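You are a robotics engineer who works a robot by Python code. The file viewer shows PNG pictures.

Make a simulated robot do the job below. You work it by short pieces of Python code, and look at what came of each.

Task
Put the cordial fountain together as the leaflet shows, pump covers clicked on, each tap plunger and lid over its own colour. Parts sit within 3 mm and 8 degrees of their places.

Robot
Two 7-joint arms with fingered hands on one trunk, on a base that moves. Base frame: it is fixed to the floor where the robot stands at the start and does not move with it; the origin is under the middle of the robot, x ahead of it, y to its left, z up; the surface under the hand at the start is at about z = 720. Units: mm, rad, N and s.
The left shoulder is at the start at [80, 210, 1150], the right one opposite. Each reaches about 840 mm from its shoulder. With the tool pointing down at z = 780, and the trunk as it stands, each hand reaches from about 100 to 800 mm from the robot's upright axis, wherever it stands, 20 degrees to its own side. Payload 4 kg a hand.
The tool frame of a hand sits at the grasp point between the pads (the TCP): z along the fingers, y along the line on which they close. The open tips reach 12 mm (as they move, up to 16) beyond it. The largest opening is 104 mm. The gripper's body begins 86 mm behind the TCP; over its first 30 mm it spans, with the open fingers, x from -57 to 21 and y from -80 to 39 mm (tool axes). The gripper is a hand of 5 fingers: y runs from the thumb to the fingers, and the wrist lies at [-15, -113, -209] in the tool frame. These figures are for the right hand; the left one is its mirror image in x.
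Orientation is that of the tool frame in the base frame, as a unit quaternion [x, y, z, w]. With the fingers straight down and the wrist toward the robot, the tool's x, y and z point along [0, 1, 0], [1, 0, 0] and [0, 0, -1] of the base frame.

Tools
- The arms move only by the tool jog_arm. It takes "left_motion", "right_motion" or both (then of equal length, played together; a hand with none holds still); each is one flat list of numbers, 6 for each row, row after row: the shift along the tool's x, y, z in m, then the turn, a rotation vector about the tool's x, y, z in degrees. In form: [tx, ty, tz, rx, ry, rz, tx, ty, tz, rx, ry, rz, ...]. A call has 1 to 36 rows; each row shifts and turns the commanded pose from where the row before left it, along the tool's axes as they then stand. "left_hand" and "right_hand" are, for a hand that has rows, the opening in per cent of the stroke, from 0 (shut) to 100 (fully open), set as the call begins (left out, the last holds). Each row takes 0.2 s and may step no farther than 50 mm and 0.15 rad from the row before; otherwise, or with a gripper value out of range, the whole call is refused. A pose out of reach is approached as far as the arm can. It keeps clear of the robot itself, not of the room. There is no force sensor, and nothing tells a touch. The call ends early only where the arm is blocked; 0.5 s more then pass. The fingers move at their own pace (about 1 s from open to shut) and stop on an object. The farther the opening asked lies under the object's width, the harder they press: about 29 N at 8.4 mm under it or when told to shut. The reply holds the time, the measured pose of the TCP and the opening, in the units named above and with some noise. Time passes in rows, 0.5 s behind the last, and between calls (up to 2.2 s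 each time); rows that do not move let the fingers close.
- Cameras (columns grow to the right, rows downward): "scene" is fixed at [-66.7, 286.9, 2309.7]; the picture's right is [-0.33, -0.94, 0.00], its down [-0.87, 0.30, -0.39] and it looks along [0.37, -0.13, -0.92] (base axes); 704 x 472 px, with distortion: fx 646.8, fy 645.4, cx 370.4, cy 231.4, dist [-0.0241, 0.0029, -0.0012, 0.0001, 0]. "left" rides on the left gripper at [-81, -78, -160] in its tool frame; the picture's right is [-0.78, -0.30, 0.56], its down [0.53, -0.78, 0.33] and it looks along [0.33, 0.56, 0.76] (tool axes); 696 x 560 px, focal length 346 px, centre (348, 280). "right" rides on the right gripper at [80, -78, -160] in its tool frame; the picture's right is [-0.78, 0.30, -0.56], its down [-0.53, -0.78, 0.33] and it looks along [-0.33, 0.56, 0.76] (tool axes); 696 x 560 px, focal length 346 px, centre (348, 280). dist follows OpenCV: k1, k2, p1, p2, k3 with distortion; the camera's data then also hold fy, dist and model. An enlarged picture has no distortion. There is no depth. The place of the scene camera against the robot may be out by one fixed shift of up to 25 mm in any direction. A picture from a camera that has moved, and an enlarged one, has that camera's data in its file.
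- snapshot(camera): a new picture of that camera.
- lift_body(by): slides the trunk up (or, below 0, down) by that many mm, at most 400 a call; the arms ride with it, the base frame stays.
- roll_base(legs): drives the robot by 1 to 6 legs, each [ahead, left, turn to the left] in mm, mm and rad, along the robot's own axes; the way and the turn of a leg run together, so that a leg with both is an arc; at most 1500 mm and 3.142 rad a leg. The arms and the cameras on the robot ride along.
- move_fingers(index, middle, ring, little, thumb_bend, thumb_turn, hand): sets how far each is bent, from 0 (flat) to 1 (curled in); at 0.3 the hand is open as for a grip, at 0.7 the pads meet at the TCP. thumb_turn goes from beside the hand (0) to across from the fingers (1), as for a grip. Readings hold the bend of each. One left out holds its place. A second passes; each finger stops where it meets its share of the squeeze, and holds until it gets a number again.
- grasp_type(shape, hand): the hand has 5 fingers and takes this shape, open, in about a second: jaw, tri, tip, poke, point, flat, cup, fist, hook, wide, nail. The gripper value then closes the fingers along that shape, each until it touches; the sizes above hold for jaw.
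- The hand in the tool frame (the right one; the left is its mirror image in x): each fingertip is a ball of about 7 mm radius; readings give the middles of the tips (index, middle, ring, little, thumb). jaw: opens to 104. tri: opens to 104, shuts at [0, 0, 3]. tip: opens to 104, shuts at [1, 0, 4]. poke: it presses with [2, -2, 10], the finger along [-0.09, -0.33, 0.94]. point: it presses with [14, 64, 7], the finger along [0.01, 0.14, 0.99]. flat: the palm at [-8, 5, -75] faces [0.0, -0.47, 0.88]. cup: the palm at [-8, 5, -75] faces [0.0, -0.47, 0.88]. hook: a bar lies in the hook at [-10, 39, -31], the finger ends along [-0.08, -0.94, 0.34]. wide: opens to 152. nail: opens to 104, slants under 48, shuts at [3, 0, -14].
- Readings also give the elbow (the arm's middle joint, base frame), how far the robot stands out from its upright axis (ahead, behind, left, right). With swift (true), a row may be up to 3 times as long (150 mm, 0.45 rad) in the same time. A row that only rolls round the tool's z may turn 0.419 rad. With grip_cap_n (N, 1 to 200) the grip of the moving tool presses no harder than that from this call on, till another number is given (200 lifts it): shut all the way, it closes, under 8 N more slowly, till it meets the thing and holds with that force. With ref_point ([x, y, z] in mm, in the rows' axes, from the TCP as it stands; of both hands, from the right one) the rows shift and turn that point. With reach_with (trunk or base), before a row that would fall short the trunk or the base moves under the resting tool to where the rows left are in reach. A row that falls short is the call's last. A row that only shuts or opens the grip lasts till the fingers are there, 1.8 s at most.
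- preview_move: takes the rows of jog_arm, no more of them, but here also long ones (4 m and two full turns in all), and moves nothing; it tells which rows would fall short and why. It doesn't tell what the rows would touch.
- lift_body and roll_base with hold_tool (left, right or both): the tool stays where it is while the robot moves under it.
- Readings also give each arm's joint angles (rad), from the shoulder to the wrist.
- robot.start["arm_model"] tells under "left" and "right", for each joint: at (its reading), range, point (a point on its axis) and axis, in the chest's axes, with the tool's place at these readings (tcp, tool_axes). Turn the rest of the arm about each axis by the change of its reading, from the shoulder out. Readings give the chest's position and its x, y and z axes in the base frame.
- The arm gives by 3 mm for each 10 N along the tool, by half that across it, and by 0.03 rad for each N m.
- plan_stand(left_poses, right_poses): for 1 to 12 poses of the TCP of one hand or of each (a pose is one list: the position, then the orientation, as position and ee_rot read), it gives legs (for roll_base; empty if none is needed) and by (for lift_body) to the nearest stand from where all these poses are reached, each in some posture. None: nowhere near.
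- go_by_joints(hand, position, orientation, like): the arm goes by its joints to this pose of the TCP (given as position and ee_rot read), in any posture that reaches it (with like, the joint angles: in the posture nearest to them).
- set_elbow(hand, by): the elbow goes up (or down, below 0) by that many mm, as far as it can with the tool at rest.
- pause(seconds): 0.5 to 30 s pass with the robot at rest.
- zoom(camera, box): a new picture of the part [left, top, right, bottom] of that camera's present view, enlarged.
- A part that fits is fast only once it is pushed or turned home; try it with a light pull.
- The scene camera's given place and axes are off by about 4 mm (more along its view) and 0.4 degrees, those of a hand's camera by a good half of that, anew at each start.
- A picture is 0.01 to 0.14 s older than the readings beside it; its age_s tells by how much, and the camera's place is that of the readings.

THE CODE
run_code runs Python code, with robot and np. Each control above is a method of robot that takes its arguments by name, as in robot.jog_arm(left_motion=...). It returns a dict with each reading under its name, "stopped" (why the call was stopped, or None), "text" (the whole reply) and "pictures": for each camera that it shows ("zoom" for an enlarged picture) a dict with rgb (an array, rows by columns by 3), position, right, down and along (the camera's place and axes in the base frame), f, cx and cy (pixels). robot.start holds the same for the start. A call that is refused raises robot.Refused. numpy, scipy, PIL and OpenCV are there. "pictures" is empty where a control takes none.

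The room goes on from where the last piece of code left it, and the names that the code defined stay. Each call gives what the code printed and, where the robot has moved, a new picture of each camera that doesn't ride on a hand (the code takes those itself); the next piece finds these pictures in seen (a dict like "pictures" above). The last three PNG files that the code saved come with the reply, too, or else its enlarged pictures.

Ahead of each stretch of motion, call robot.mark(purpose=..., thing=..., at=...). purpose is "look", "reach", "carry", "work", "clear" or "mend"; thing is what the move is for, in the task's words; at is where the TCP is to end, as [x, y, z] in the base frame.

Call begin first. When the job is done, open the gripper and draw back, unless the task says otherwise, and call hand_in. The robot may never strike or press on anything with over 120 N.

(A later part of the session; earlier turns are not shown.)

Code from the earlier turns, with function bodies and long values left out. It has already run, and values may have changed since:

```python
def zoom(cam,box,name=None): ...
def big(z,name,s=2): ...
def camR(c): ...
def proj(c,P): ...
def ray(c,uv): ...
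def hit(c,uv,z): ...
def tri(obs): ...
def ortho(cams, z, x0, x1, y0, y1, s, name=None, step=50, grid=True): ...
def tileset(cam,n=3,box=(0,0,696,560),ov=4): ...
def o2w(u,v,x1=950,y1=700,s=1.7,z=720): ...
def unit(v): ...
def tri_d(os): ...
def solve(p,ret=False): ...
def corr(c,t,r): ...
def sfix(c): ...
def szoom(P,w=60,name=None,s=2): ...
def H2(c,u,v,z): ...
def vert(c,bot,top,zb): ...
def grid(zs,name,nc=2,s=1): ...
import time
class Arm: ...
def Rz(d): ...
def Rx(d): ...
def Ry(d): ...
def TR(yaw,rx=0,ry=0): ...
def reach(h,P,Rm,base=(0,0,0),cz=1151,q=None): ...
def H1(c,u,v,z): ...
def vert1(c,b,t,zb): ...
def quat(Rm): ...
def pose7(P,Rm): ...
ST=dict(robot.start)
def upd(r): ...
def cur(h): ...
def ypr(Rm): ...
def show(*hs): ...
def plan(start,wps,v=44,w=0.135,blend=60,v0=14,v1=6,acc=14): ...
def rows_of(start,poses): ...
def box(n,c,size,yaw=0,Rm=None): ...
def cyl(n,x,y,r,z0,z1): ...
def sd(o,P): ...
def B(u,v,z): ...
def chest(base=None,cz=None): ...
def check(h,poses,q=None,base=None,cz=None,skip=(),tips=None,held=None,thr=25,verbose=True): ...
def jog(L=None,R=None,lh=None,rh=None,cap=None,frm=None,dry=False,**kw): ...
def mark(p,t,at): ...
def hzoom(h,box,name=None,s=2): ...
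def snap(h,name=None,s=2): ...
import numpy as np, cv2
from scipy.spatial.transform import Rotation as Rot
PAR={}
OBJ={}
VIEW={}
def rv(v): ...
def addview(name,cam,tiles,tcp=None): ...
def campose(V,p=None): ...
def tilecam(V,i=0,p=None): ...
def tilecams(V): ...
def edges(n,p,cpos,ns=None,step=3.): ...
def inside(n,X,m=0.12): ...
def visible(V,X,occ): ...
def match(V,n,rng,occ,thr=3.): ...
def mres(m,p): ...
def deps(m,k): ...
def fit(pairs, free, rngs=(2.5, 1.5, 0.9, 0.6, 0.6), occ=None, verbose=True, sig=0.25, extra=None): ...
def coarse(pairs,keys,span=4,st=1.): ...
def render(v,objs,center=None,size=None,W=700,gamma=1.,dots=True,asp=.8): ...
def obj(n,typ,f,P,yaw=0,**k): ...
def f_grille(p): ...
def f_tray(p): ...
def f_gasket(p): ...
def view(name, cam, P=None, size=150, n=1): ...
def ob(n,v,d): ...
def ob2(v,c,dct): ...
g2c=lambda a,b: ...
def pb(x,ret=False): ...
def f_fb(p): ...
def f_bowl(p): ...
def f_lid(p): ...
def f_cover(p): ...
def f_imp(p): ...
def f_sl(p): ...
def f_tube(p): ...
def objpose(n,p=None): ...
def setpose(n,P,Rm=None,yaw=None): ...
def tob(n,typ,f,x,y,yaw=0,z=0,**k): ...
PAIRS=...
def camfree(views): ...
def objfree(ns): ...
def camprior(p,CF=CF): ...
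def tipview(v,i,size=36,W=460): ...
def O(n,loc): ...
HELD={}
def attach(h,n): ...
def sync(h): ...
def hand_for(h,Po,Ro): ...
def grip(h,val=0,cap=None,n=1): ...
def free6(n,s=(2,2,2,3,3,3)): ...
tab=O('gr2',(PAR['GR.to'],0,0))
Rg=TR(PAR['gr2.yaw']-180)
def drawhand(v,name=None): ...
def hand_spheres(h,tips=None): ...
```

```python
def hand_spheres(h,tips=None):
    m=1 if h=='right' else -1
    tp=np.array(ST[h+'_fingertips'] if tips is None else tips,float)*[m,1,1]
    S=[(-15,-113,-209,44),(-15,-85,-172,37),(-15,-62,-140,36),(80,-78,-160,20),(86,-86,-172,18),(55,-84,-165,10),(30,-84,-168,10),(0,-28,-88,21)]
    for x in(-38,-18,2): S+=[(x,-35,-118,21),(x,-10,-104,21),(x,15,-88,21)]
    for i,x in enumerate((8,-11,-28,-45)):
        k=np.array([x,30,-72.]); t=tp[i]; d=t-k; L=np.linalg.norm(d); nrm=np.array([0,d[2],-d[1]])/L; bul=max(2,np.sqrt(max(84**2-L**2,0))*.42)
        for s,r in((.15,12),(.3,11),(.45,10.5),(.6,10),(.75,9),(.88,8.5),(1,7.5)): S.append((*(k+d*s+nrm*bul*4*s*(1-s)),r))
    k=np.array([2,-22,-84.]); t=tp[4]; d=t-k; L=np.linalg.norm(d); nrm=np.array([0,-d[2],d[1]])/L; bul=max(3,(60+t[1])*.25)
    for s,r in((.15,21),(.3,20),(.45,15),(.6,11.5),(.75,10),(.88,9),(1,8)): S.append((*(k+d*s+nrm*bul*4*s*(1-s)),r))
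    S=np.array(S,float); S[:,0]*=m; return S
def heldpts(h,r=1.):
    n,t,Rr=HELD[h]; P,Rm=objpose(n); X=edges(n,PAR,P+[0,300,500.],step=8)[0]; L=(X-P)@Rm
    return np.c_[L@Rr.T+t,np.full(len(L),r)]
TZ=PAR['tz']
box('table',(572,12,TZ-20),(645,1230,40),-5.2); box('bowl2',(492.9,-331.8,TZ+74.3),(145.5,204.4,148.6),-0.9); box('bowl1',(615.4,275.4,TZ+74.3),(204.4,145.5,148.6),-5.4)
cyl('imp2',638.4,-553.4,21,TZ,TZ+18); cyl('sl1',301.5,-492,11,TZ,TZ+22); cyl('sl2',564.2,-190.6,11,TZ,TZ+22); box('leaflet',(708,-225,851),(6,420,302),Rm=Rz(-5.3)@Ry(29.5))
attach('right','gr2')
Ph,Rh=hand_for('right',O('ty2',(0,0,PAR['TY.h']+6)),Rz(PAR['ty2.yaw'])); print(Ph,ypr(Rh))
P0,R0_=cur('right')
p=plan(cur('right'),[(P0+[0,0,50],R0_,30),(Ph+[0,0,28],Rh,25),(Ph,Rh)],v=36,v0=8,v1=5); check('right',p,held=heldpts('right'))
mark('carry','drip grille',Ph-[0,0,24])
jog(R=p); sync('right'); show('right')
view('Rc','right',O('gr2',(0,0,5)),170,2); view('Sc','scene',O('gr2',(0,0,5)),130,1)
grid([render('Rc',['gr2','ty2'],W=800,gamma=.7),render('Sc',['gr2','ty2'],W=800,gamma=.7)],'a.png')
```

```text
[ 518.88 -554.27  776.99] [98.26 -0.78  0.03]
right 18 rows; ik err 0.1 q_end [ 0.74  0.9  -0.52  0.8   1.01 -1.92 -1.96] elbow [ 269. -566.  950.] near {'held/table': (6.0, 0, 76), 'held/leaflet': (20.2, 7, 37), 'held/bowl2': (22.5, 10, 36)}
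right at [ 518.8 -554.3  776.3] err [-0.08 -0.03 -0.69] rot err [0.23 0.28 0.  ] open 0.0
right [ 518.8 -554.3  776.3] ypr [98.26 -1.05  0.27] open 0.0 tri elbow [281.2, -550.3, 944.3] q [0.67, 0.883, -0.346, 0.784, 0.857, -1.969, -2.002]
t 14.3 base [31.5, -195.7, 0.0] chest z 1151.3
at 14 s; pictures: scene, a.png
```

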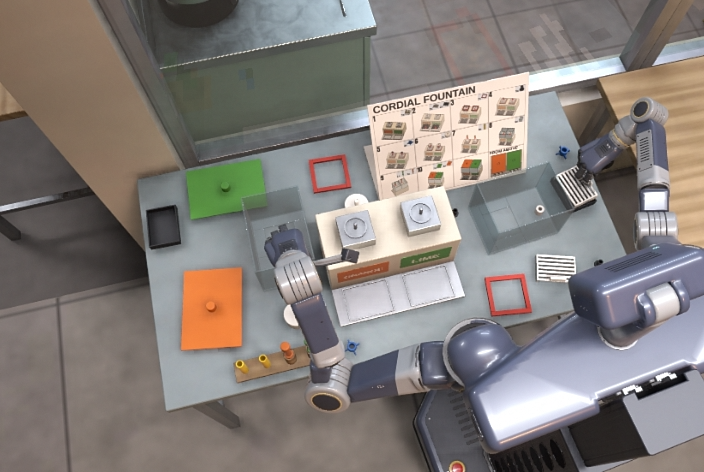

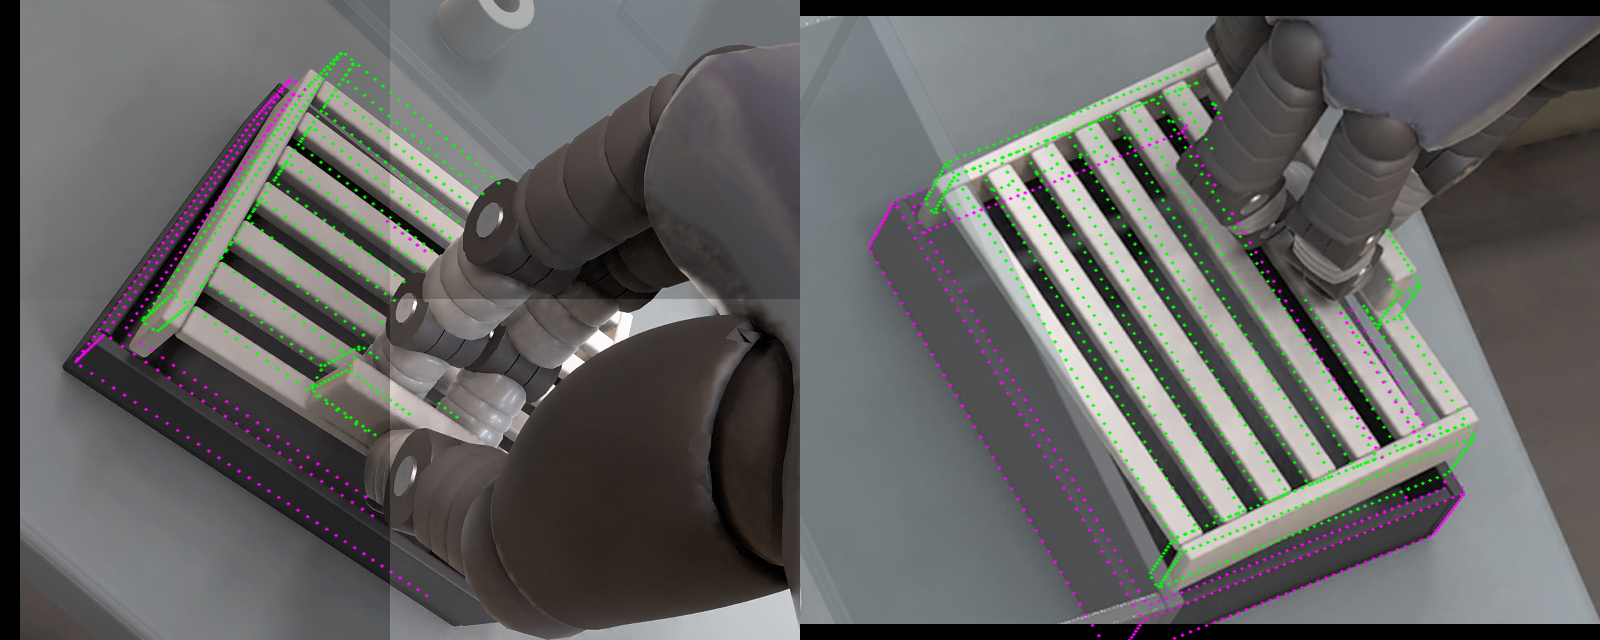

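```python
VIEW['Rc']['occ']=['gr2','ty2']; VIEW['Sc']['occ']=['gr2','ty2']
def tilt_about(n,P,rvec):
    Po,Ro=objpose(n); Q=rv(rvec); setpose(n,P+Q@(Po-P),Q@Ro)
def multistart(pairs,n,starts,free,rngs=(2.5,1.8,1.2,.8,.5)):
    base=dict(PAR); best=(-1,None)
    for f in starts:
        PAR.update(base); f()
        try: M=fit(pairs,free,rngs=rngs,verbose=False)
        except Exception as e: continue
        sc=sum((m['w']*np.exp(-(mres(m,PAR)/.2)**2)).sum() for m in M)
        if sc>best[0]: best=(sc,dict(PAR))
    PAR.update(best[1]); return round(best[0])
P,Rm=cur('right')
st=[(lambda a=a,dx=dx,dy=dy:(tilt_about('gr2',P+Rm@[0,0,4],Rm[:,0]*a),PAR.update({'gr2.x':PAR['gr2.x']+dx,'gr2.y':PAR['gr2.y']+dy}))) for a in(0,3,6,9,12) for dx in(0,) for dy in(-2,0,2)]
print(multistart([('Rc','gr2')],'gr2',st,free6('gr2',(3,3,3,5,5,5))))
fit([('Rc','gr2')],free6('gr2'),rngs=(.6,)); gR=objpose('gr2')
a=render('Rc',['gr2'],W=800,gamma=.7)
print(coarse([('Rc','ty2')],['Rc.0','Rc.1'],span=6,st=.75))
fit([('Rc','ty2')],{'Rc.0':3,'Rc.1':3,'Rc.2':1,'Rc.5':.3},rngs=(1.2,.8,.6))
b=render('Rc',['ty2'],W=800,gamma=.6)
for k,i in zip('xyz',range(3)): PAR['gr2.'+k]+=PAR[f'Rc.{i}']
c=render('Sc',['gr2','ty2'],W=800,gamma=.7)
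grid([a,b,c],'a.png')
```

```text
161
Rc/gr2:219/223 0.12
gr2.x=514.78(+0.00±0.11)  gr2.y=-525.88(-0.03±0.69)  gr2.z=24.03(+0.03±0.90)  gr2.rx=-4.16(-0.03±0.37)  gr2.ry=0.28(+0.02±0.31)  gr2.yaw=-83.66(+0.02±0.16)
(np.float64(1.5), np.float64(3.0))
Rc/ty2:114/136 0.14
Rc.0=1.60(+0.10±0.23)  Rc.1=2.75(-0.25±0.33)  Rc.2=0.00(+0.00±0.79)  Rc.5=0.01(+0.01±0.11)
at 14 s; pictures: a.png
```

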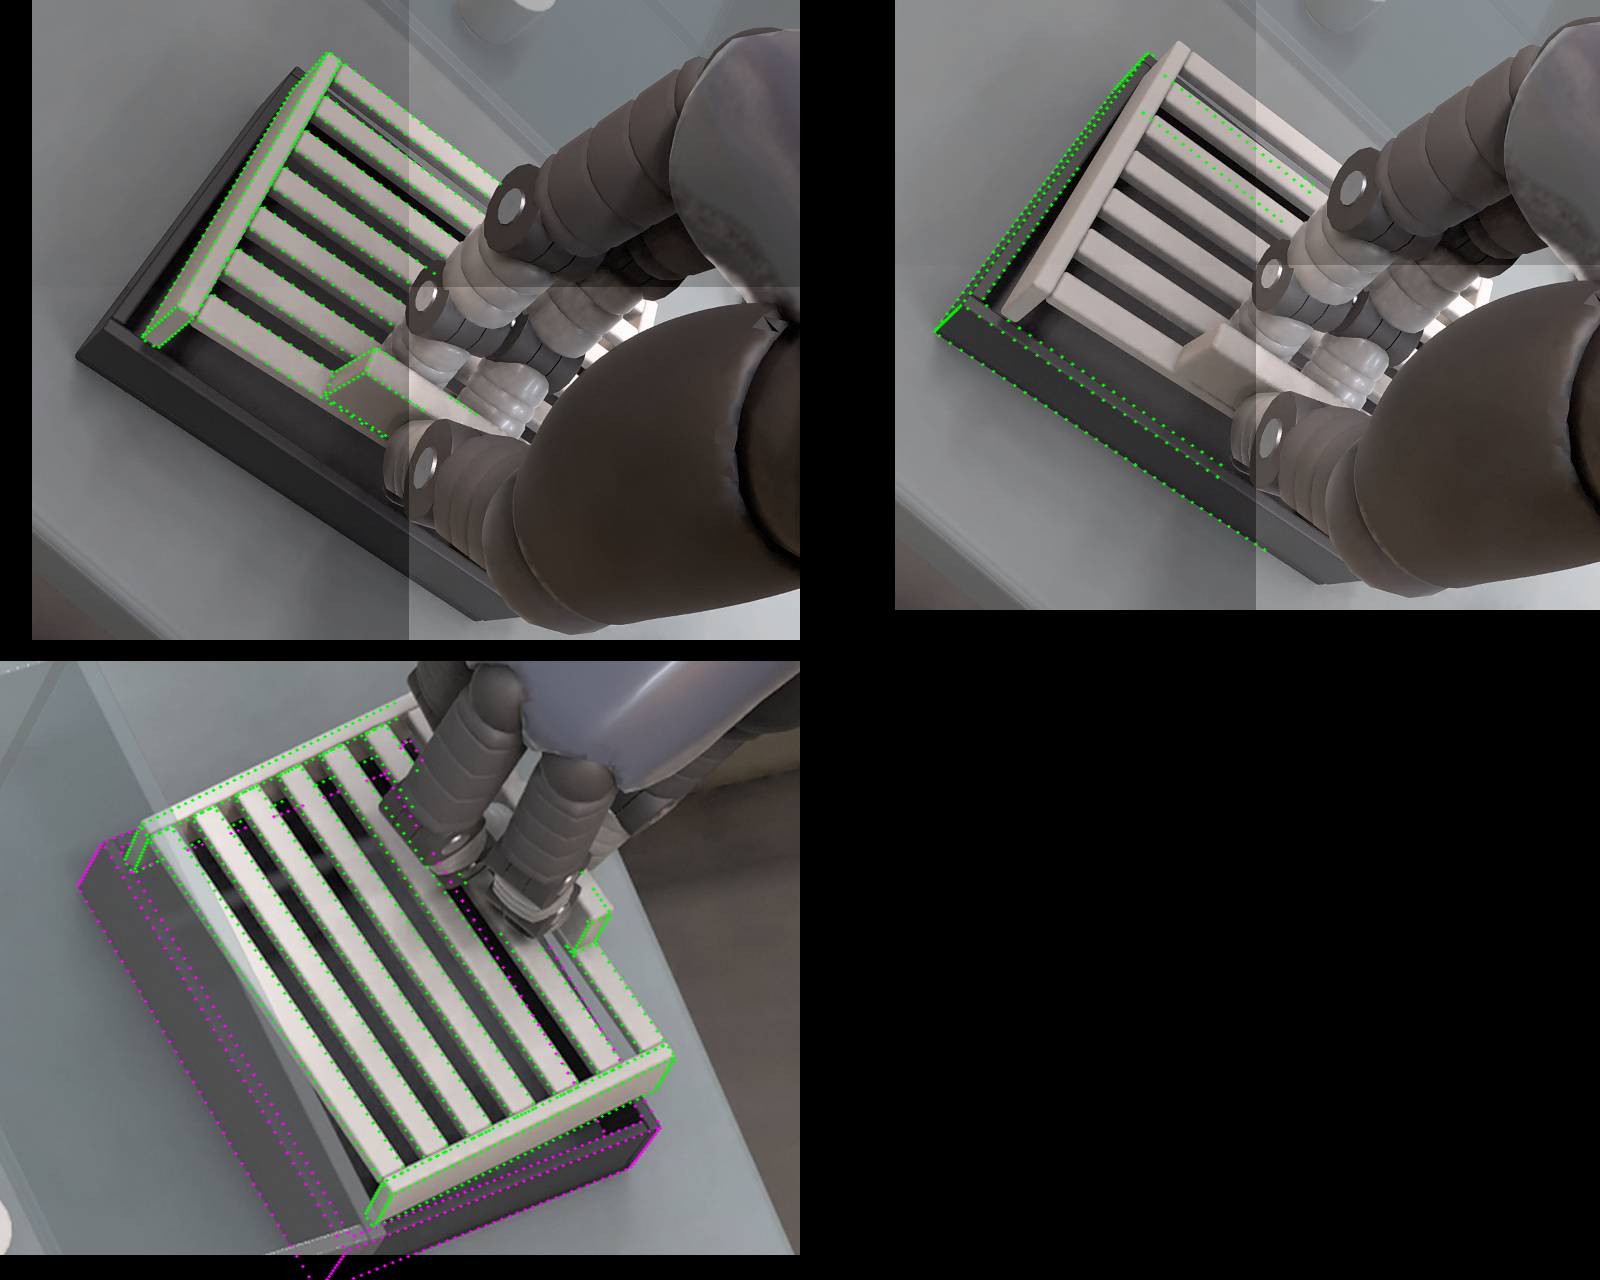

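```python
# keep a frozen copy of each part at its first place, for the calibration views
import copy
def freeze(n,new,P=None,yaw=None):
    OBJ[new]=dict(OBJ[n]); OBJ[new]['off']=True
    for k in('x','y','z','rx','ry','yaw'): PAR[f'{new}.{k}']=PAR.get(f'{n}.{k}',0.)
    if P is not None: setpose(new,P,yaw=yaw)
freeze('gr2','gr2_0',(731.44,-518.14,PAR['tz']),174.9)
for n in [n for n in OBJ if n not in('gr2','gr2_0','fb')]: freeze(n,n+'_0')
OCC0=['fb']+[n for n in OBJ if n.endswith('_0')]
for v in('S0','S1','L0','L1','R0','R1','Ra'): VIEW[v]['occ']=OCC0
CAL=[(v,n+'_0') for v,n in PAIRS if n!='fb']+[('Rc','ty2_0'),('Sc','ty2_0')]
CALV=['L0','L1','R0','R1','Ra','Rc']
def calib(dims=(),rngs=(1.,.6),verbose=False):
    CF=camfree(CALV); CF['left.2']=CF['right.2']=3.5
    fr={k:50 for k in CF}; fr.update(objfree({n for v,n in CAL})); fr['tz']=5
    fr.update({k:.7 for k in PAR if k.split('.')[0] in dims})
    # no robust loss on the priors
    M=fit(CAL,fr,rngs=rngs,extra=lambda p:np.repeat(np.array([p.get(k,0)/s for k,s in CF.items()])/4,16),verbose=verbose)
    for c in['scene','left','right']+CALV: print(c,np.array([PAR[f'{c}.{i}'] for i in range(6)]))
    print('tz',PAR['tz']); return M
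def rehome():
    for n in list(OBJ):
        if n.endswith('_0') and n[:-2] not in MOVED:
            for k in('x','y','z','rx','ry','yaw'): PAR[f'{n[:-2]}.{k}']=PAR[f'{n}.{k}']
MOVED={'gr2'}
old=campose(VIEW['Rc'])[0]
M=calib(dims=('GR','TY')); rehome()
d=campose(VIEW['Rc'])[0]-old; PAR['gr2.x']+=d[0]; PAR['gr2.y']+=d[1]
fit([('Rc','gr2'),('Sc','gr2')],free6('gr2'),rngs=(1.5,1,.6))
print('tray',objpose('ty2')[0],PAR['ty2.yaw'],{k:round(v,2) for k,v in PAR.items() if k[:3] in('GR.','TY.')})
```

```text
scene [15.72 -8.29 -0.62 -0.47 -0.18 -0.31]
left [-0.37 -0.83 -2.35  0.09  0.07  0.17]
right [ 0.79  1.54  5.29 -0.02  0.1  -0.05]
L0 [-0.21 -0.73 -0.64  0.02  0.04 -0.02]
L1 [ 0.27  0.69  0.74 -0.02 -0.03 -0.04]
R0 [-0.29  0.   -0.13 -0.03  0.03  0.  ]
R1 [ 0.42 -0.58 -0.57 -0.02  0.   -0.02]
Ra [-0.37  0.61  0.22  0.06  0.02  0.02]
Rc [ 0.15  0.26  0.39  0.08 -0.03 -0.  ]
tz 718.2319579784808
Rc/gr2:212/214 0.23  Sc/gr2:401/411 0.14
gr2.x=516.86(+0.45±0.06)  gr2.y=-524.50(+0.56±0.07)  gr2.z=24.37(+0.34±0.08)  gr2.rx=-3.78(+0.38±0.14)  gr2.ry=0.03(-0.25±0.14)  gr2.yaw=-83.61(+0.05±0.08)
tray [ 516.23 -523.32  718.23] -86.77222947421245 {'GR.l': 101.34, 'GR.w': 71.62, 'GR.h': 17.58, 'GR.rail': 3.5, 'GR.sw': 5.79, 'GR.tl': 39.07, 'GR.tw': 5.4, 'GR.th': 14.77, 'GR.to': 32.63, 'TY.l': 109.49, 'TY.w': 79.51, 'TY.h': 21.12, 'TY.t': 2.67, 'TY.f': 3.61}
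at 14 s; pictures: none, as the robot has not moved
```

```python
attach('right','gr2')
Ph,Rh=hand_for('right',O('ty2',(0,0,PAR['TY.h']+2.5)),Rz(PAR['ty2.yaw'])); print(Ph,ypr(Rh))
jog(R=plan(cur('right'),[(Ph,Rh)],v=10,w=.04,v0=6,v1=5)); sync('right')
NV=[0]
def look(h,objs,ref=(),size=170,n=2,scene=True,other=False,center=None,gamma=.7,held=True,W=700,rngs=(2,1.3,.9,.6),name='a.png',frs=None,ssize=None):
    # pictures of the held part (objs[0]) and of fixed things (ref); fits view noise on ref, then the part
    NV[0]+=1; k=NV[0]; C=objpose(objs[0])[0] if center is None else np.array(center,float); vs=[]
    for cam,on in((h,True),('scene',scene),('left' if h=='right' else 'right',other)):
        if on:
            v=f'{cam[0].upper()}{k}_'; view(v,cam,C,size if cam==h else (ssize or size*.8),n if cam==h else 1); vs.append(v)
    fr=dict(frs or free6(objs[0]))
    for v in vs:
        if VIEW[v]['cam']!='scene': fr.update({f'{v}.{i}':s for i,s in enumerate([.6]*3+[.1]*3)})
    fit([(v,o) for v in vs for o in list(objs)+list(ref)],fr,rngs=rngs)
    grid([render(v,list(objs)+list(ref),W=W,gamma=gamma,center=C,size=size if VIEW[v]['cam']==h else (ssize or size*.8)) for v in vs],name,nc=len(vs)); return vs
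vs=look('right',['gr2'],['ty2'],frs={**free6('gr2'),'ty2.x':1,'ty2.y':1,'ty2.yaw':1})
```

```text
[ 516.39 -555.34  773.51] [95.12 -4.79 -0.3 ]
right at [ 517.  -555.6  774.1] err [ 0.61 -0.26  0.59] rot err [-0.44 -0.06  0.16] open 0.0
R1_/gr2:159/213 0.16  R1_/ty2:126/127 0.14  S1_/gr2:294/413 0.12  S1_/ty2:160/207 0.17
gr2.x=517.39(+0.61±0.13)  gr2.y=-523.85(-0.03±0.12)  gr2.z=23.04(-0.92±0.18)  gr2.rx=-0.34(+0.10±0.16)  gr2.ry=-0.13(-0.07±0.22)  gr2.yaw=-86.59(+0.02±0.12)  ty2.x=516.17(-0.06±0.07)  ty2.y=-523.28(+0.04±0.07)  ty2.yaw=-86.72(+0.05±0.09)  R1_.0=0.14(+0.14±0.32)  R1_.1=-0.78(-0.78±0.30)  R1_.2=-0.14(-0.14±0.45)  R1_.3=-0.06(-0.06±0.08)  R1_.4=-0.05(-0.05±0.08)  R1_.5=-0.04(-0.04±0.08)
at 15 s; pictures: scene, a.png
```

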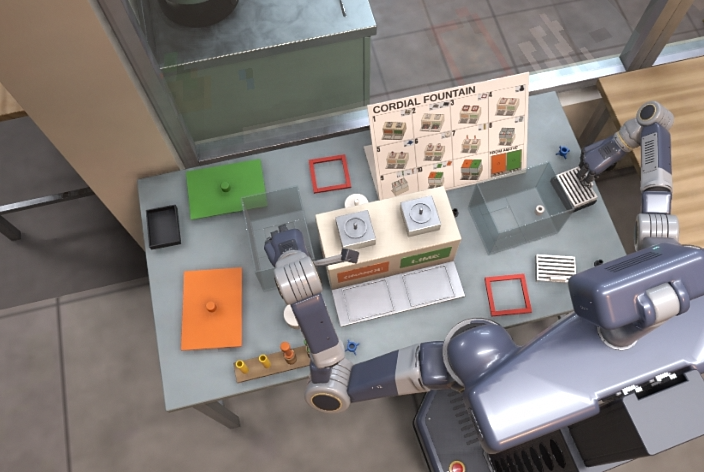

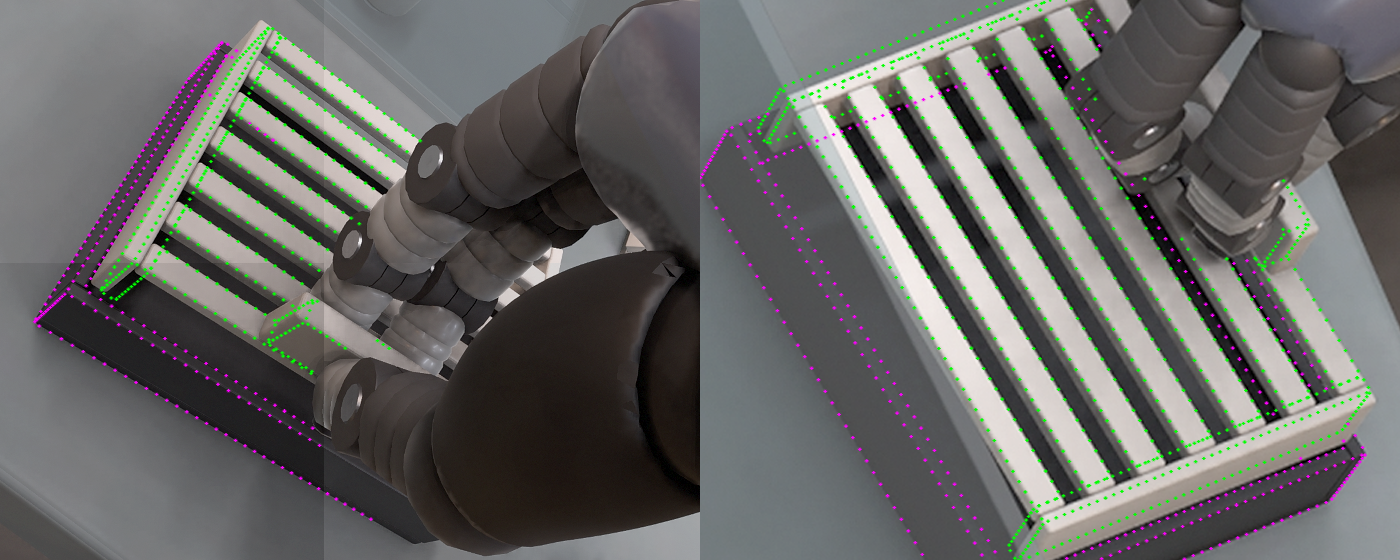

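```python
def shift(n,d): 
    for k,v in zip('xyz',d): PAR[f'{n}.{k}']+=float(v)
def refit(vs,n,span=3,axes=(0,1),tilts=(),frs=None,extra_starts=()):
    st=[lambda:None]+[(lambda a=a,s=s:shift(n,np.eye(3)[a]*s)) for a in axes for s in(-span,span)]+list(extra_starts)
    for ax in tilts:
        for s in(-1,1): st.append(lambda ax=ax,s=s:tilt_about(n,objpose(n)[0]+[0,0,20],np.array(ax)*s))
    fr=frs or free6(n,(3,3,3,5,5,5)); sc=multistart([(v,n) for v in vs],n,st,fr); fit([(v,n) for v in vs],fr,rngs=(.6,)); return sc
print(refit(vs,'gr2',tilts=[(0,3,0),(3,0,0)]))
grid([render(v,['gr2','ty2'],W=700,gamma=.7,size=150) for v in vs],'a.png')
```

```text
R1_/gr2:222/223 0.17  S1_/gr2:408/416 0.14
gr2.x=515.01(+0.00±0.05)  gr2.y=-523.98(+0.01±0.06)  gr2.z=23.12(+0.02±0.07)  gr2.rx=-0.41(+0.00±0.13)  gr2.ry=-0.15(-0.02±0.13)  gr2.yaw=-86.61(+0.01±0.07)
474
at 15 s; pictures: a.png
```

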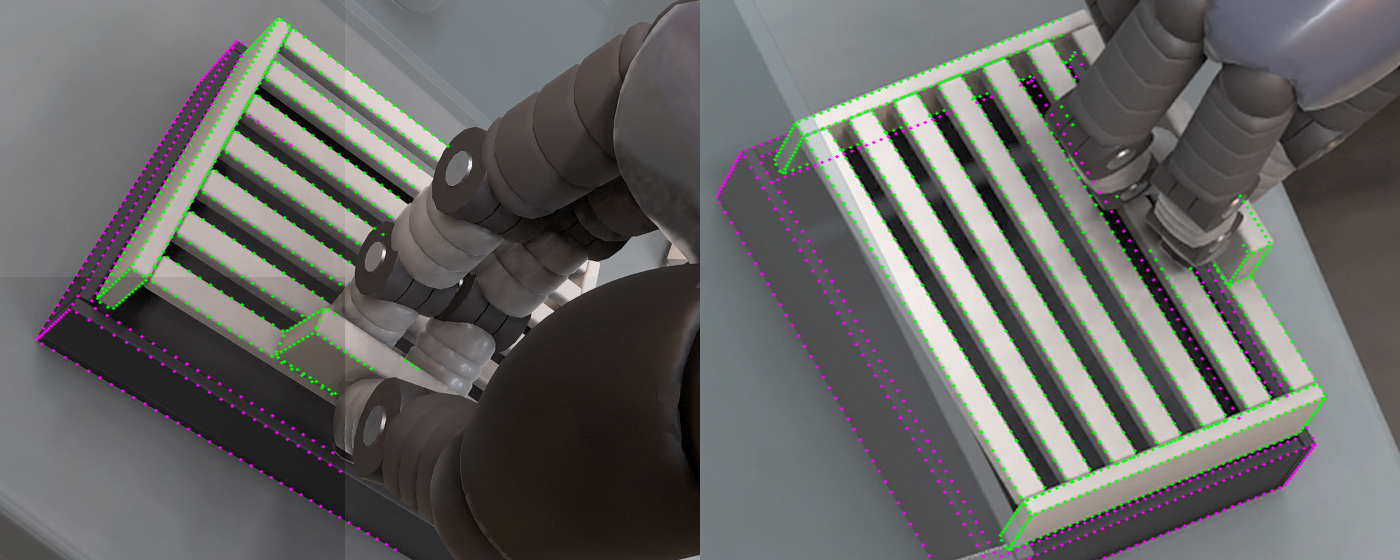

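```python
old=HELD['right']; attach('right','gr2'); print('in hand before/after',old[1],HELD['right'][1],np.degrees(Rot.from_matrix(old[2]@HELD['right'][2].T).as_rotvec()))
Ro=Rz(PAR['ty2.yaw'])
A=hand_for('right',O('ty2',(0,0,23.0)),Ro); ps=[A,A]+[hand_for('right',O('ty2',(0,0,z)),Ro) for z in(21,18.5,15,11,7,4.5,3.2)]
jog(R=ps); sync('right')
vs=look('right',['gr2'],['ty2'],frs={**free6('gr2'),'ty2.x':1,'ty2.y':1,'ty2.yaw':1})
```

```text
in hand before/after [-2.52 29.15 34.23] [-0.74 29.1  35.06] [0.02 0.1  0.01]
right at [ 517.6 -555.1  755.9] err [-0.59  0.04  1.95] rot err [ 0.28 -0.23  0.1 ] open 0.0
R2_/gr2:128/197 0.28  R2_/ty2:98/115 0.12  S2_/gr2:196/386 0.34  S2_/ty2:161/202 0.16
gr2.x=515.20(-0.46±0.11)  gr2.y=-522.82(+0.26±0.11)  gr2.z=6.00(+0.70±0.16)  gr2.rx=0.16(-0.12±0.23)  gr2.ry=-1.58(-1.35±0.22)  gr2.yaw=-86.43(+0.18±0.13)  ty2.x=516.43(+0.26±0.07)  ty2.y=-522.29(+0.99±0.07)  ty2.yaw=-86.35(+0.37±0.10)  R2_.0=-0.66(-0.66±0.31)  R2_.1=0.21(+0.21±0.28)  R2_.2=0.59(+0.59±0.38)  R2_.3=0.08(+0.08±0.08)  R2_.4=0.04(+0.04±0.09)  R2_.5=0.04(+0.04±0.08)
at 17 s; pictures: scene, a.png
```

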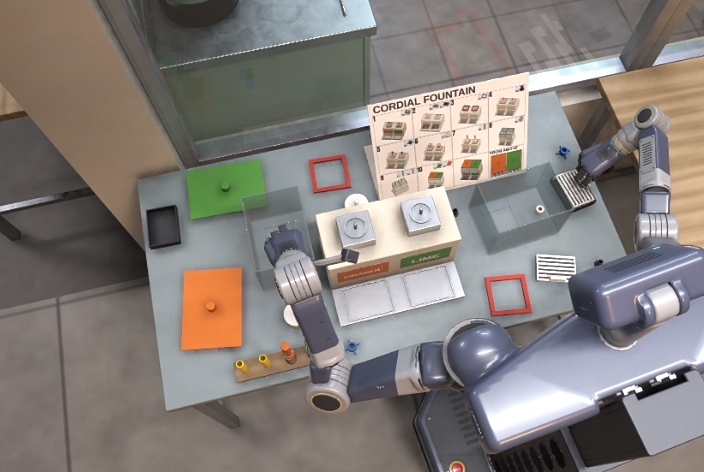

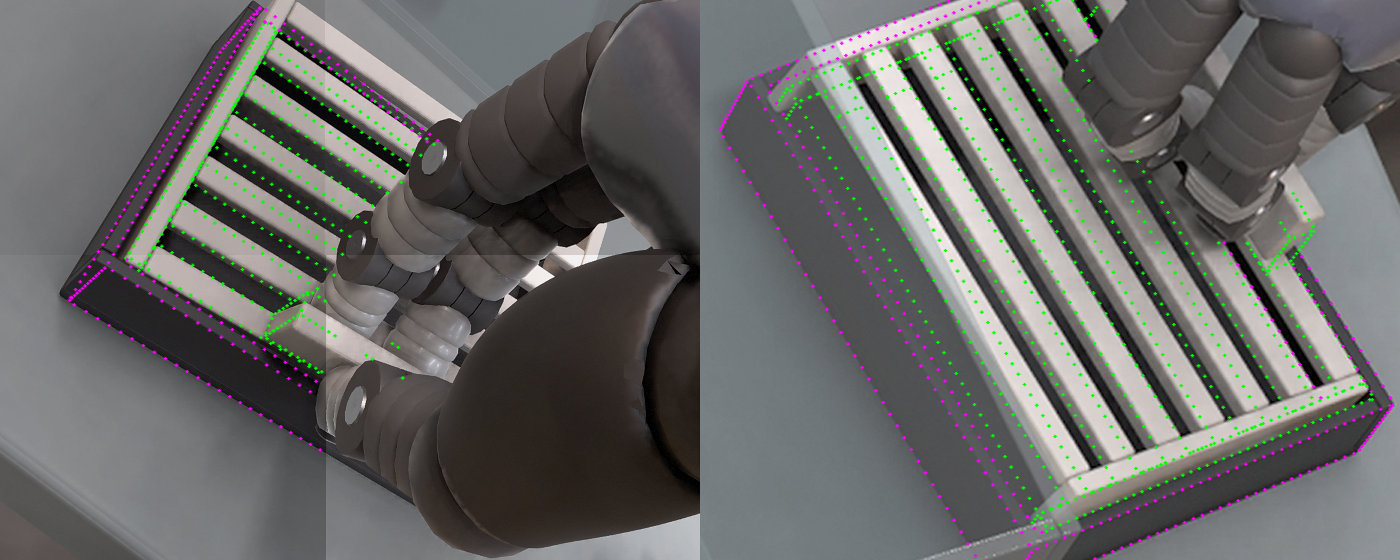

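```python
P,Rm=cur('right')
def s_t(a,dy,dz): return lambda:(tilt_about('gr2',O('gr2',(32,0,17)),(a,0,0)),shift('gr2',(0,dy,dz)))
print(multistart([(v,'gr2') for v in vs],'gr2',[s_t(a,dy,dz) for a in(6,10,14,18) for dy in(-2,1) for dz in(0,3)],free6('gr2',(3,3,3,5,5,5))))
fr={**free6('gr2'),'ty2.x':1,'ty2.y':1,'ty2.yaw':1,**{f'{vs[0]}.{i}':s for i,s in enumerate([.6]*3+[.1]*3)}}
fit([(v,o) for v in vs for o in('gr2','ty2')],fr,rngs=(1.2,.8,.6))
Pt,Rt=objpose('ty2')
for a in(1,-1):
    for b in(1,-1): print(a,b,Rt.T@(O('gr2',(a*35.8,b*50.6,0))-Pt))
grid([render(v,['gr2','ty2'],W=700,gamma=.6,size=150,dots=d) for d in(True,False) for v in vs],'a.png')
```

```text
397
R2_/gr2:159/205 0.11  R2_/ty2:122/138 0.21  S2_/gr2:390/398 0.16  S2_/ty2:172/198 0.15
gr2.x=516.13(-0.02±0.07)  gr2.y=-519.37(+0.04±0.08)  gr2.z=13.19(+0.06±0.12)  gr2.rx=11.54(+0.02±0.13)  gr2.ry=-1.20(+0.02±0.13)  gr2.yaw=-84.88(-0.01±0.09)  ty2.x=516.45(+0.02±0.06)  ty2.y=-522.27(+0.02±0.07)  ty2.yaw=-86.38(-0.04±0.09)  R2_.0=-0.57(+0.10±0.31)  R2_.1=0.17(-0.04±0.25)  R2_.2=0.76(+0.17±0.37)  R2_.3=0.08(+0.00±0.08)  R2_.4=0.04(-0.01±0.09)  R2_.5=0.02(-0.01±0.08)
1 1 [31.04 51.47  8.07]
1 -1 [ 33.29 -49.63   4.17]
-1 1 [-39.12  49.36  22.21]
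-1 -1 [-36.86 -51.74  18.31]
at 17 s; pictures: a.png
```

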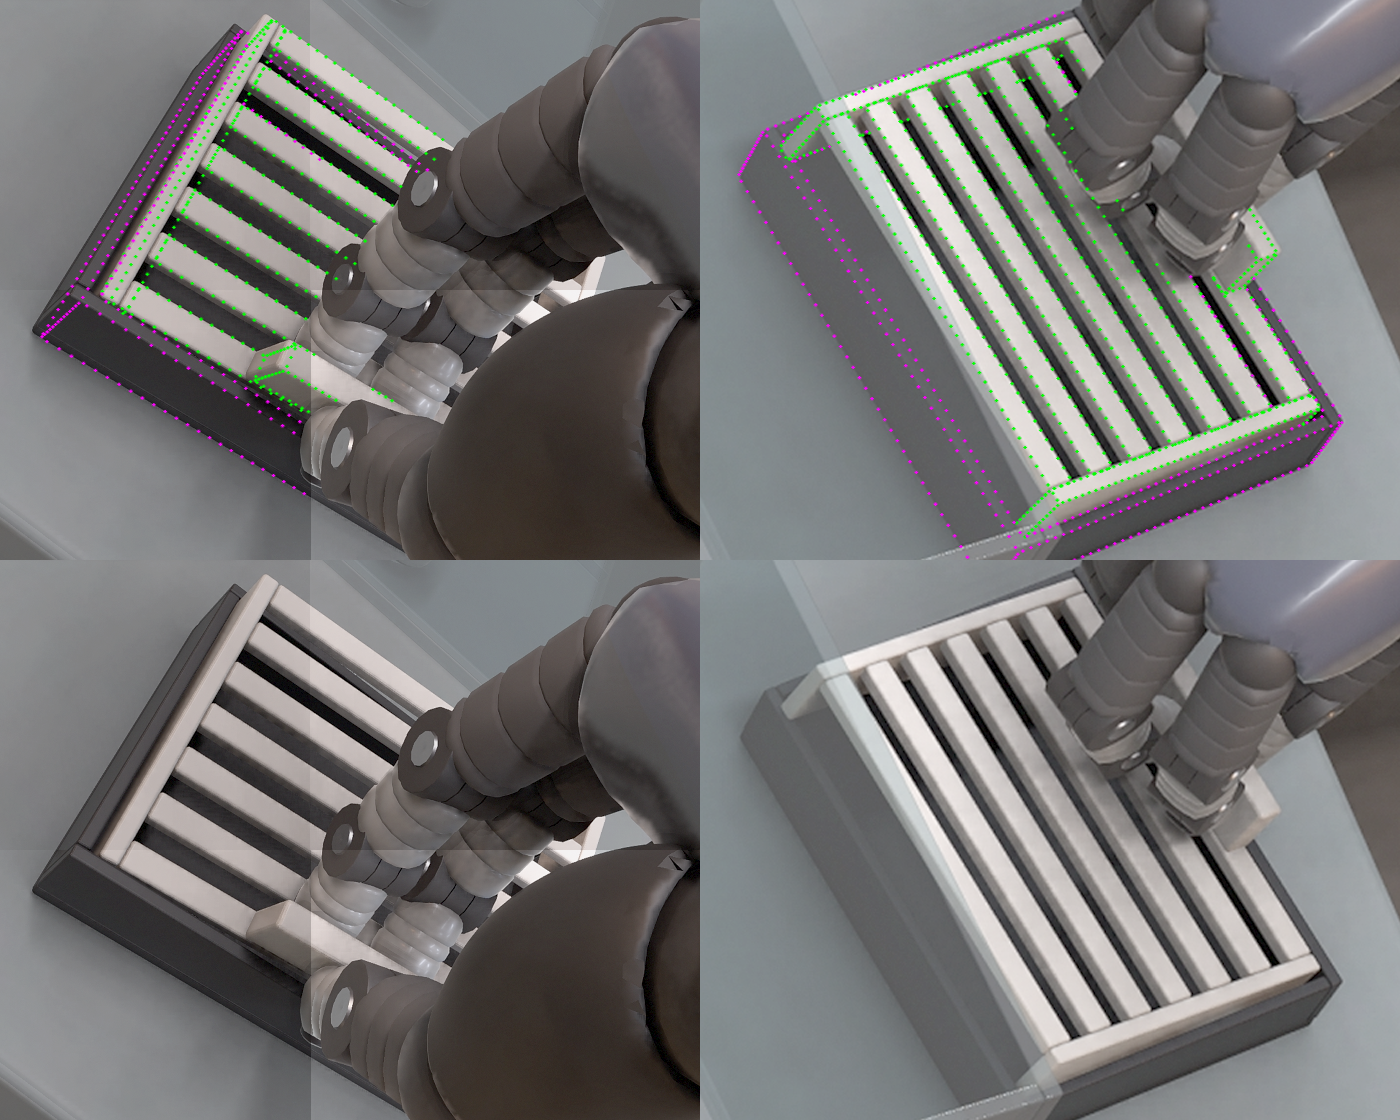

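```python
mark('mend','drip grille',cur('right')[0]+[0,0,17])
P,Rm=cur('right')
jog(R=[(P+[0,0,z],Rm) for z in(4,9,14,18,19.5)]); sync('right')
def inhand(v,n,free=None):
    # pose of the part in the tool frame, from the hand's own camera alone
    V=VIEW[v]; keep={k:PAR.pop(k) for k in list(PAR) if k.startswith(v+'.')}; old=objpose(n)
    refit([v],n,span=2,frs=free); P,Rm=V['hands'][V['cam']]; Po,Ro=objpose(n); PAR.update(keep); setpose(n,*old)
    return Rm.T@(Po-P),Rm.T@Ro
NV[0]+=1; vs=['R3_','S3_']; view('R3_','right',objpose('gr2')[0],170,2); view('S3_','scene',objpose('gr2')[0],136,1)
def s_t(a,dy,dz): return lambda:(tilt_about('gr2',O('gr2',(32,0,22)),(a,0,0)),shift('gr2',(0,dy,dz)))
print(multistart([(v,'gr2') for v in vs],'gr2',[s_t(a,dy,dz) for a in(-3,0,4,8) for dy in(-1.5,1.5) for dz in(-1.5,1.5)],{**free6('gr2',(3,3,3,5,5,5)),'R3_.0':1.5,'R3_.1':1.5,'R3_.2':1}))
fr={**free6('gr2'),'ty2.x':1,'ty2.y':1,'ty2.yaw':1,**{f'{vs[0]}.{i}':s for i,s in enumerate([1]*3+[.2]*3)}}
fit([(v,o) for v in vs for o in('gr2','ty2')],fr,rngs=(1.5,1.2,.8,.6))
def corners(n,m,a,b,z=0):
    Pt,Rt=objpose(m)
    for i in(1,-1):
        for j in(1,-1): print((i,j),Rt.T@(O(n,(i*a,j*b,z))-Pt),end='  ')
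    print()
corners('gr2','ty2',35.8,50.6)
grid([render(v,['gr2','ty2'],W=700,gamma=.6,size=150) for v in vs],'a.png')
```

```text
right at [ 517.1 -554.6  774.4] err [-0.5  0.5 -1. ] rot err [-0.23  0.1   0.  ] open 0.0
246
R3_/gr2:152/229 0.29  R3_/ty2:37/156 0.26  S3_/gr2:359/418 0.18  S3_/ty2:98/192 0.20
gr2.x=515.28(+0.01±0.10)  gr2.y=-520.37(-0.19±0.10)  gr2.z=27.24(-0.16±0.18)  gr2.rx=2.41(-0.17±0.17)  gr2.ry=-1.52(+0.28±0.18)  gr2.yaw=-90.27(-0.36±0.11)  ty2.x=516.72(+0.27±0.12)  ty2.y=-522.25(+0.02±0.09)  ty2.yaw=-88.30(-1.92±0.15)  R3_.0=1.26(-0.46±0.53)  R3_.1=5.14(-0.62±0.51)  R3_.2=-0.61(-0.10±0.70)  R3_.3=0.05(+0.05±0.15)  R3_.4=-0.10(-0.10±0.16)  R3_.5=0.06(+0.06±0.14)
(1, 1) [35.59 47.96 27.06]  (1, -1) [ 32.06 -53.15  24.39]  (-1, 1) [-35.9   50.38  30.08]  (-1, -1) [-39.43 -50.73  27.42]
at 19 s; pictures: scene, a.png
```

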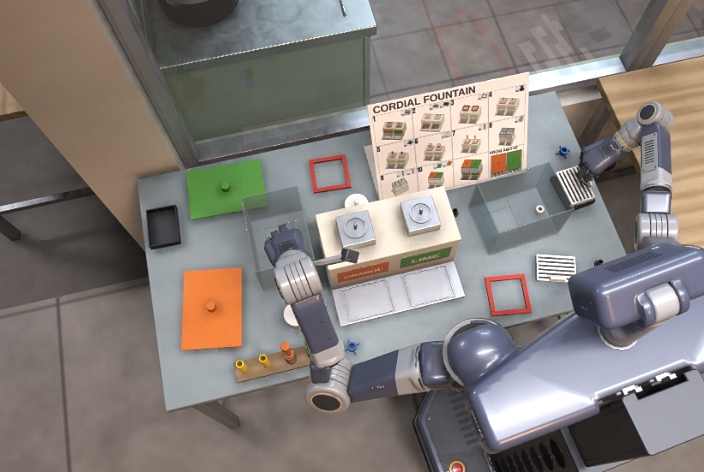

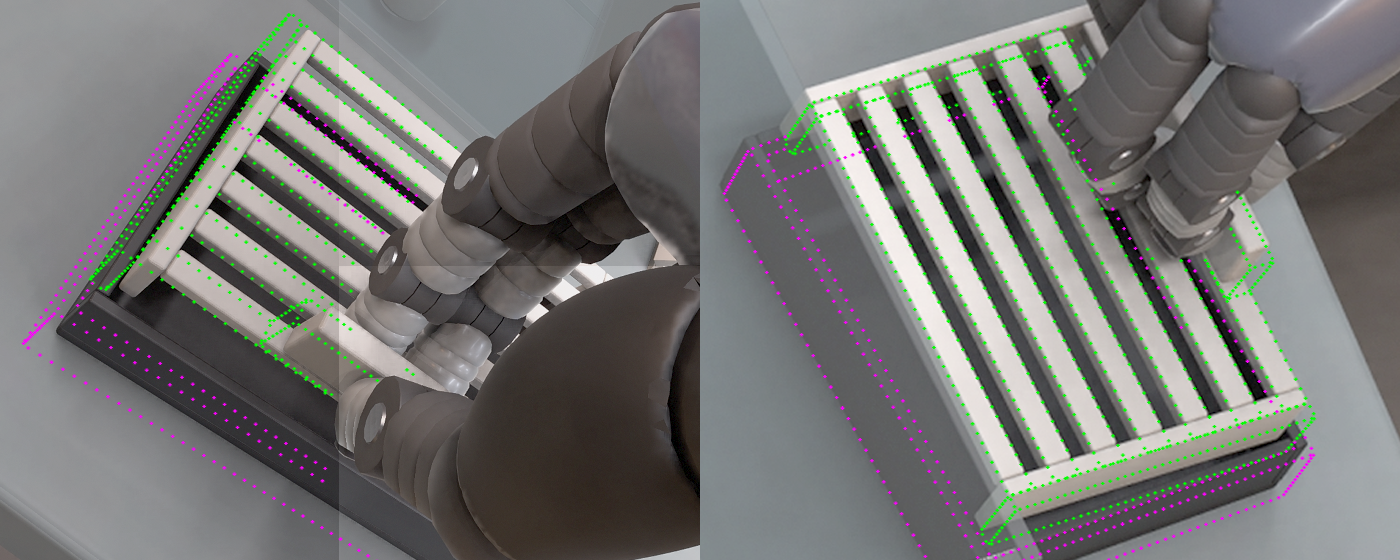

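```python
src2=r'''
from scipy.ndimage import distance_transform_edt
def edgemaps(v,C,size,ppm=5.):
    W=int(size*ppm); z=render(v,[],center=C,size=size,W=W,dots=False,asp=1.)
    im=cv2.GaussianBlur(np.sqrt(z['rgb'].astype(np.float32))*16,(0,0),max(1.,.22*ppm))
    gx=cv2.Sobel(im,cv2.CV_32F,1,0)/8; gy=cv2.Sobel(im,cv2.CV_32F,0,1)/8
    a=(gx*gx).sum(2); b=(gx*gy).sum(2); c=(gy*gy).sum(2); th=.5*np.arctan2(2*b,a-c); g=np.sqrt((a+c)/2+np.sqrt(((a-c)/2)**2+b*b))
    X,Y=np.meshgrid(np.arange(W,dtype=np.float32),np.arange(W,dtype=np.float32)); dx=np.cos(th).astype(np.float32); dy=np.sin(th).astype(np.float32)
    pk=(g>=cv2.remap(g,X+dx,Y+dy,cv2.INTER_LINEAR))&(g>=cv2.remap(g,X-dx,Y-dy,cv2.INTER_LINEAR))&(g>1.6)
    pk&=cv2.erode((z['rgb'].sum(2)>0).astype(np.uint8),np.ones((9,9)))>0
    DT=[]
    for k in range(12):
        d=np.abs((th-k*np.pi/12+np.pi/2)%np.pi-np.pi/2); e=pk&(d<np.pi/12)
        n,lab,stt,_=cv2.connectedComponentsWithStats(e.astype(np.uint8)); e&=stt[lab,4]>=4
        DT.append(cv2.distanceTransform((~e).astype(np.uint8),cv2.DIST_L2,3)/ppm)
    return z,np.array(DT)
def search(vs,n,sig=(3,3,2,4,4,4),pivot=None,N=2500,its=9,voff=.7,size=None,seed=0,occ=None,ppm=5.,keep=True):
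    rs=np.random.RandomState(seed); P,Rm=objpose(n); pv=P if pivot is None else np.array(pivot,float); data=[]
    for v in vs:
        V=VIEW[v]; cpos=campose(V)[0]; X,T,_=edges(n,PAR,cpos,step=OBJ[n].get('step',3.)); m=visible(V,X,occ or V.get('occ',[o for o in OBJ if not OBJ[o].get('off')])); X=X[m]; T=T[m]
        if len(X)<8: continue
        if len(X)>260: i=rs.choice(len(X),260,replace=False); X=X[i]; T=T[i]
        C=X.mean(0); z,DT=edgemaps(v,C,size or 2*np.linalg.norm(X-C,axis=1).max()*1.15+25,ppm)
        t=proj(z,X+T)-proj(z,X); k=np.round((np.arctan2(t[:,1],t[:,0])+np.pi/2)/(np.pi/12)).astype(int)%12
        data.append((z,DT,X-pv,k,V['cam']!='scene' and len(vs)>1))
    nv=sum(d[4] for d in data); s0=np.r_[sig,[voff]*3*nv].astype(float)
    def score(x,tol):
        Q=Rot.from_rotvec(np.radians(x[:,3:6])).as_matrix(); sc=np.zeros(len(x)); j=6
        for z,DT,X,k,hv in data:
            t=pv+x[:,:3]-z['position']
            if hv: t=t-x[:,j:j+3]; j+=3
            Rc=camR(z); q=np.einsum('nij,mj->nmi',Rc@Q,X)+(t@Rc.T)[:,None]; W=DT.shape[1]
            u=(q[...,0]/q[...,2]*z['f']+z['cx']).astype(int).clip(0,W-1); w=(q[...,1]/q[...,2]*z['f']+z['cy']).astype(int).clip(0,W-1)
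            sc+=(1/(1+(DT[k[None],w,u]/tol)**2)).mean(1)
        return sc/len(data)-.004*((x/np.maximum(s0,1e-6))**2).sum(1)
    x=rs.randn(N*2,len(s0))*s0; x[0]=0
    for it in range(its):
        tol=max(.3,1.0*.8**it); sc=score(x,tol); el=x[np.argsort(-sc)[:max(12,int(120*.72**it))]]
        x=np.vstack([el,el[rs.randint(len(el),size=N)]+rs.randn(N,len(s0))*s0*.42*.7**it*(rs.rand(N,len(s0))<.6)+ (el[rs.randint(len(el),size=N)]-el[rs.randint(len(el),size=N)])*.3*(rs.rand(N,1)<.5)])
    sc=score(x,.3); b=x[sc.argmax()]; Q=rv(b[3:6]); setpose(n,pv+b[:3]+Q@(P-pv),Q@Rm); j=6
    if nv:
        for v in vs:
            if VIEW[v]['cam']!='scene' and j<len(b):
                if keep:
                    for i in range(3): PAR[f'{v}.{i}']=PAR.get(f'{v}.{i}',0)+float(b[j+i])
                j+=3
    print('search',n,'score %.2f'%sc.max(),b); return sc.max()
'''
open('vis2.py','w').write(src2); exec(src2)
t0=time.time()
for k in list(PAR):
    if k.startswith('R3_.'): PAR[k]=0.
setpose('ty2',(516.4,-522.3,PAR['tz']),yaw=-86.5); sync('right')
search(['S3_'],'ty2',sig=(3,3,0,0,0,3)); search(['R3_'],'ty2',sig=(1,1,0,0,0,1))
search(vs,'gr2',sig=(3,3,3,5,4,4),pivot=O('gr2',(32,0,25)),voff=.5)
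fit([(v,o) for v in vs for o in('gr2','ty2')],fr,rngs=(1.2,.8,.6)); corners('gr2','ty2',35.8,50.6); print(time.time()-t0)
grid([render(v,['gr2','ty2'],W=700,gamma=.6,size=150) for v in vs],'a.png')
```

```text
search ty2 score 0.58 [ 3.    0.22  0.    0.    0.   -2.02]
search ty2 score 0.91 [-0.24  0.28  0.    0.    0.   -0.17]
search gr2 score 0.72 [ 2.04 -0.23 -0.42  2.   -1.29 -3.73  0.25  0.24  0.19]
R3_/gr2:215/215 0.15  R3_/ty2:138/138 0.15  S3_/gr2:403/414 0.14  S3_/ty2:152/197 0.18
gr2.x=519.90(+0.10±0.07)  gr2.y=-522.10(-0.03±0.10)  gr2.z=24.06(-0.31±0.16)  gr2.rx=2.35(+0.36±0.15)  gr2.ry=-1.57(-0.08±0.14)  gr2.yaw=-90.25(+0.09±0.08)  ty2.x=519.44(+0.28±0.07)  ty2.y=-522.13(-0.33±0.08)  ty2.yaw=-88.53(+0.16±0.09)  R3_.0=0.10(-0.14±0.48)  R3_.1=-0.80(-1.04±0.37)  R3_.2=0.79(+0.60±0.57)  R3_.3=0.01(+0.01±0.12)  R3_.4=-0.06(-0.06±0.13)  R3_.5=0.05(+0.05±0.10)
(1, 1) [37.28 49.97 23.97]  (1, -1) [ 34.18 -51.15  21.22]  (-1, 1) [-34.23  52.08  26.91]  (-1, -1) [-37.32 -49.04  24.16]  
11.656506061553955
at 19 s; pictures: a.png
```

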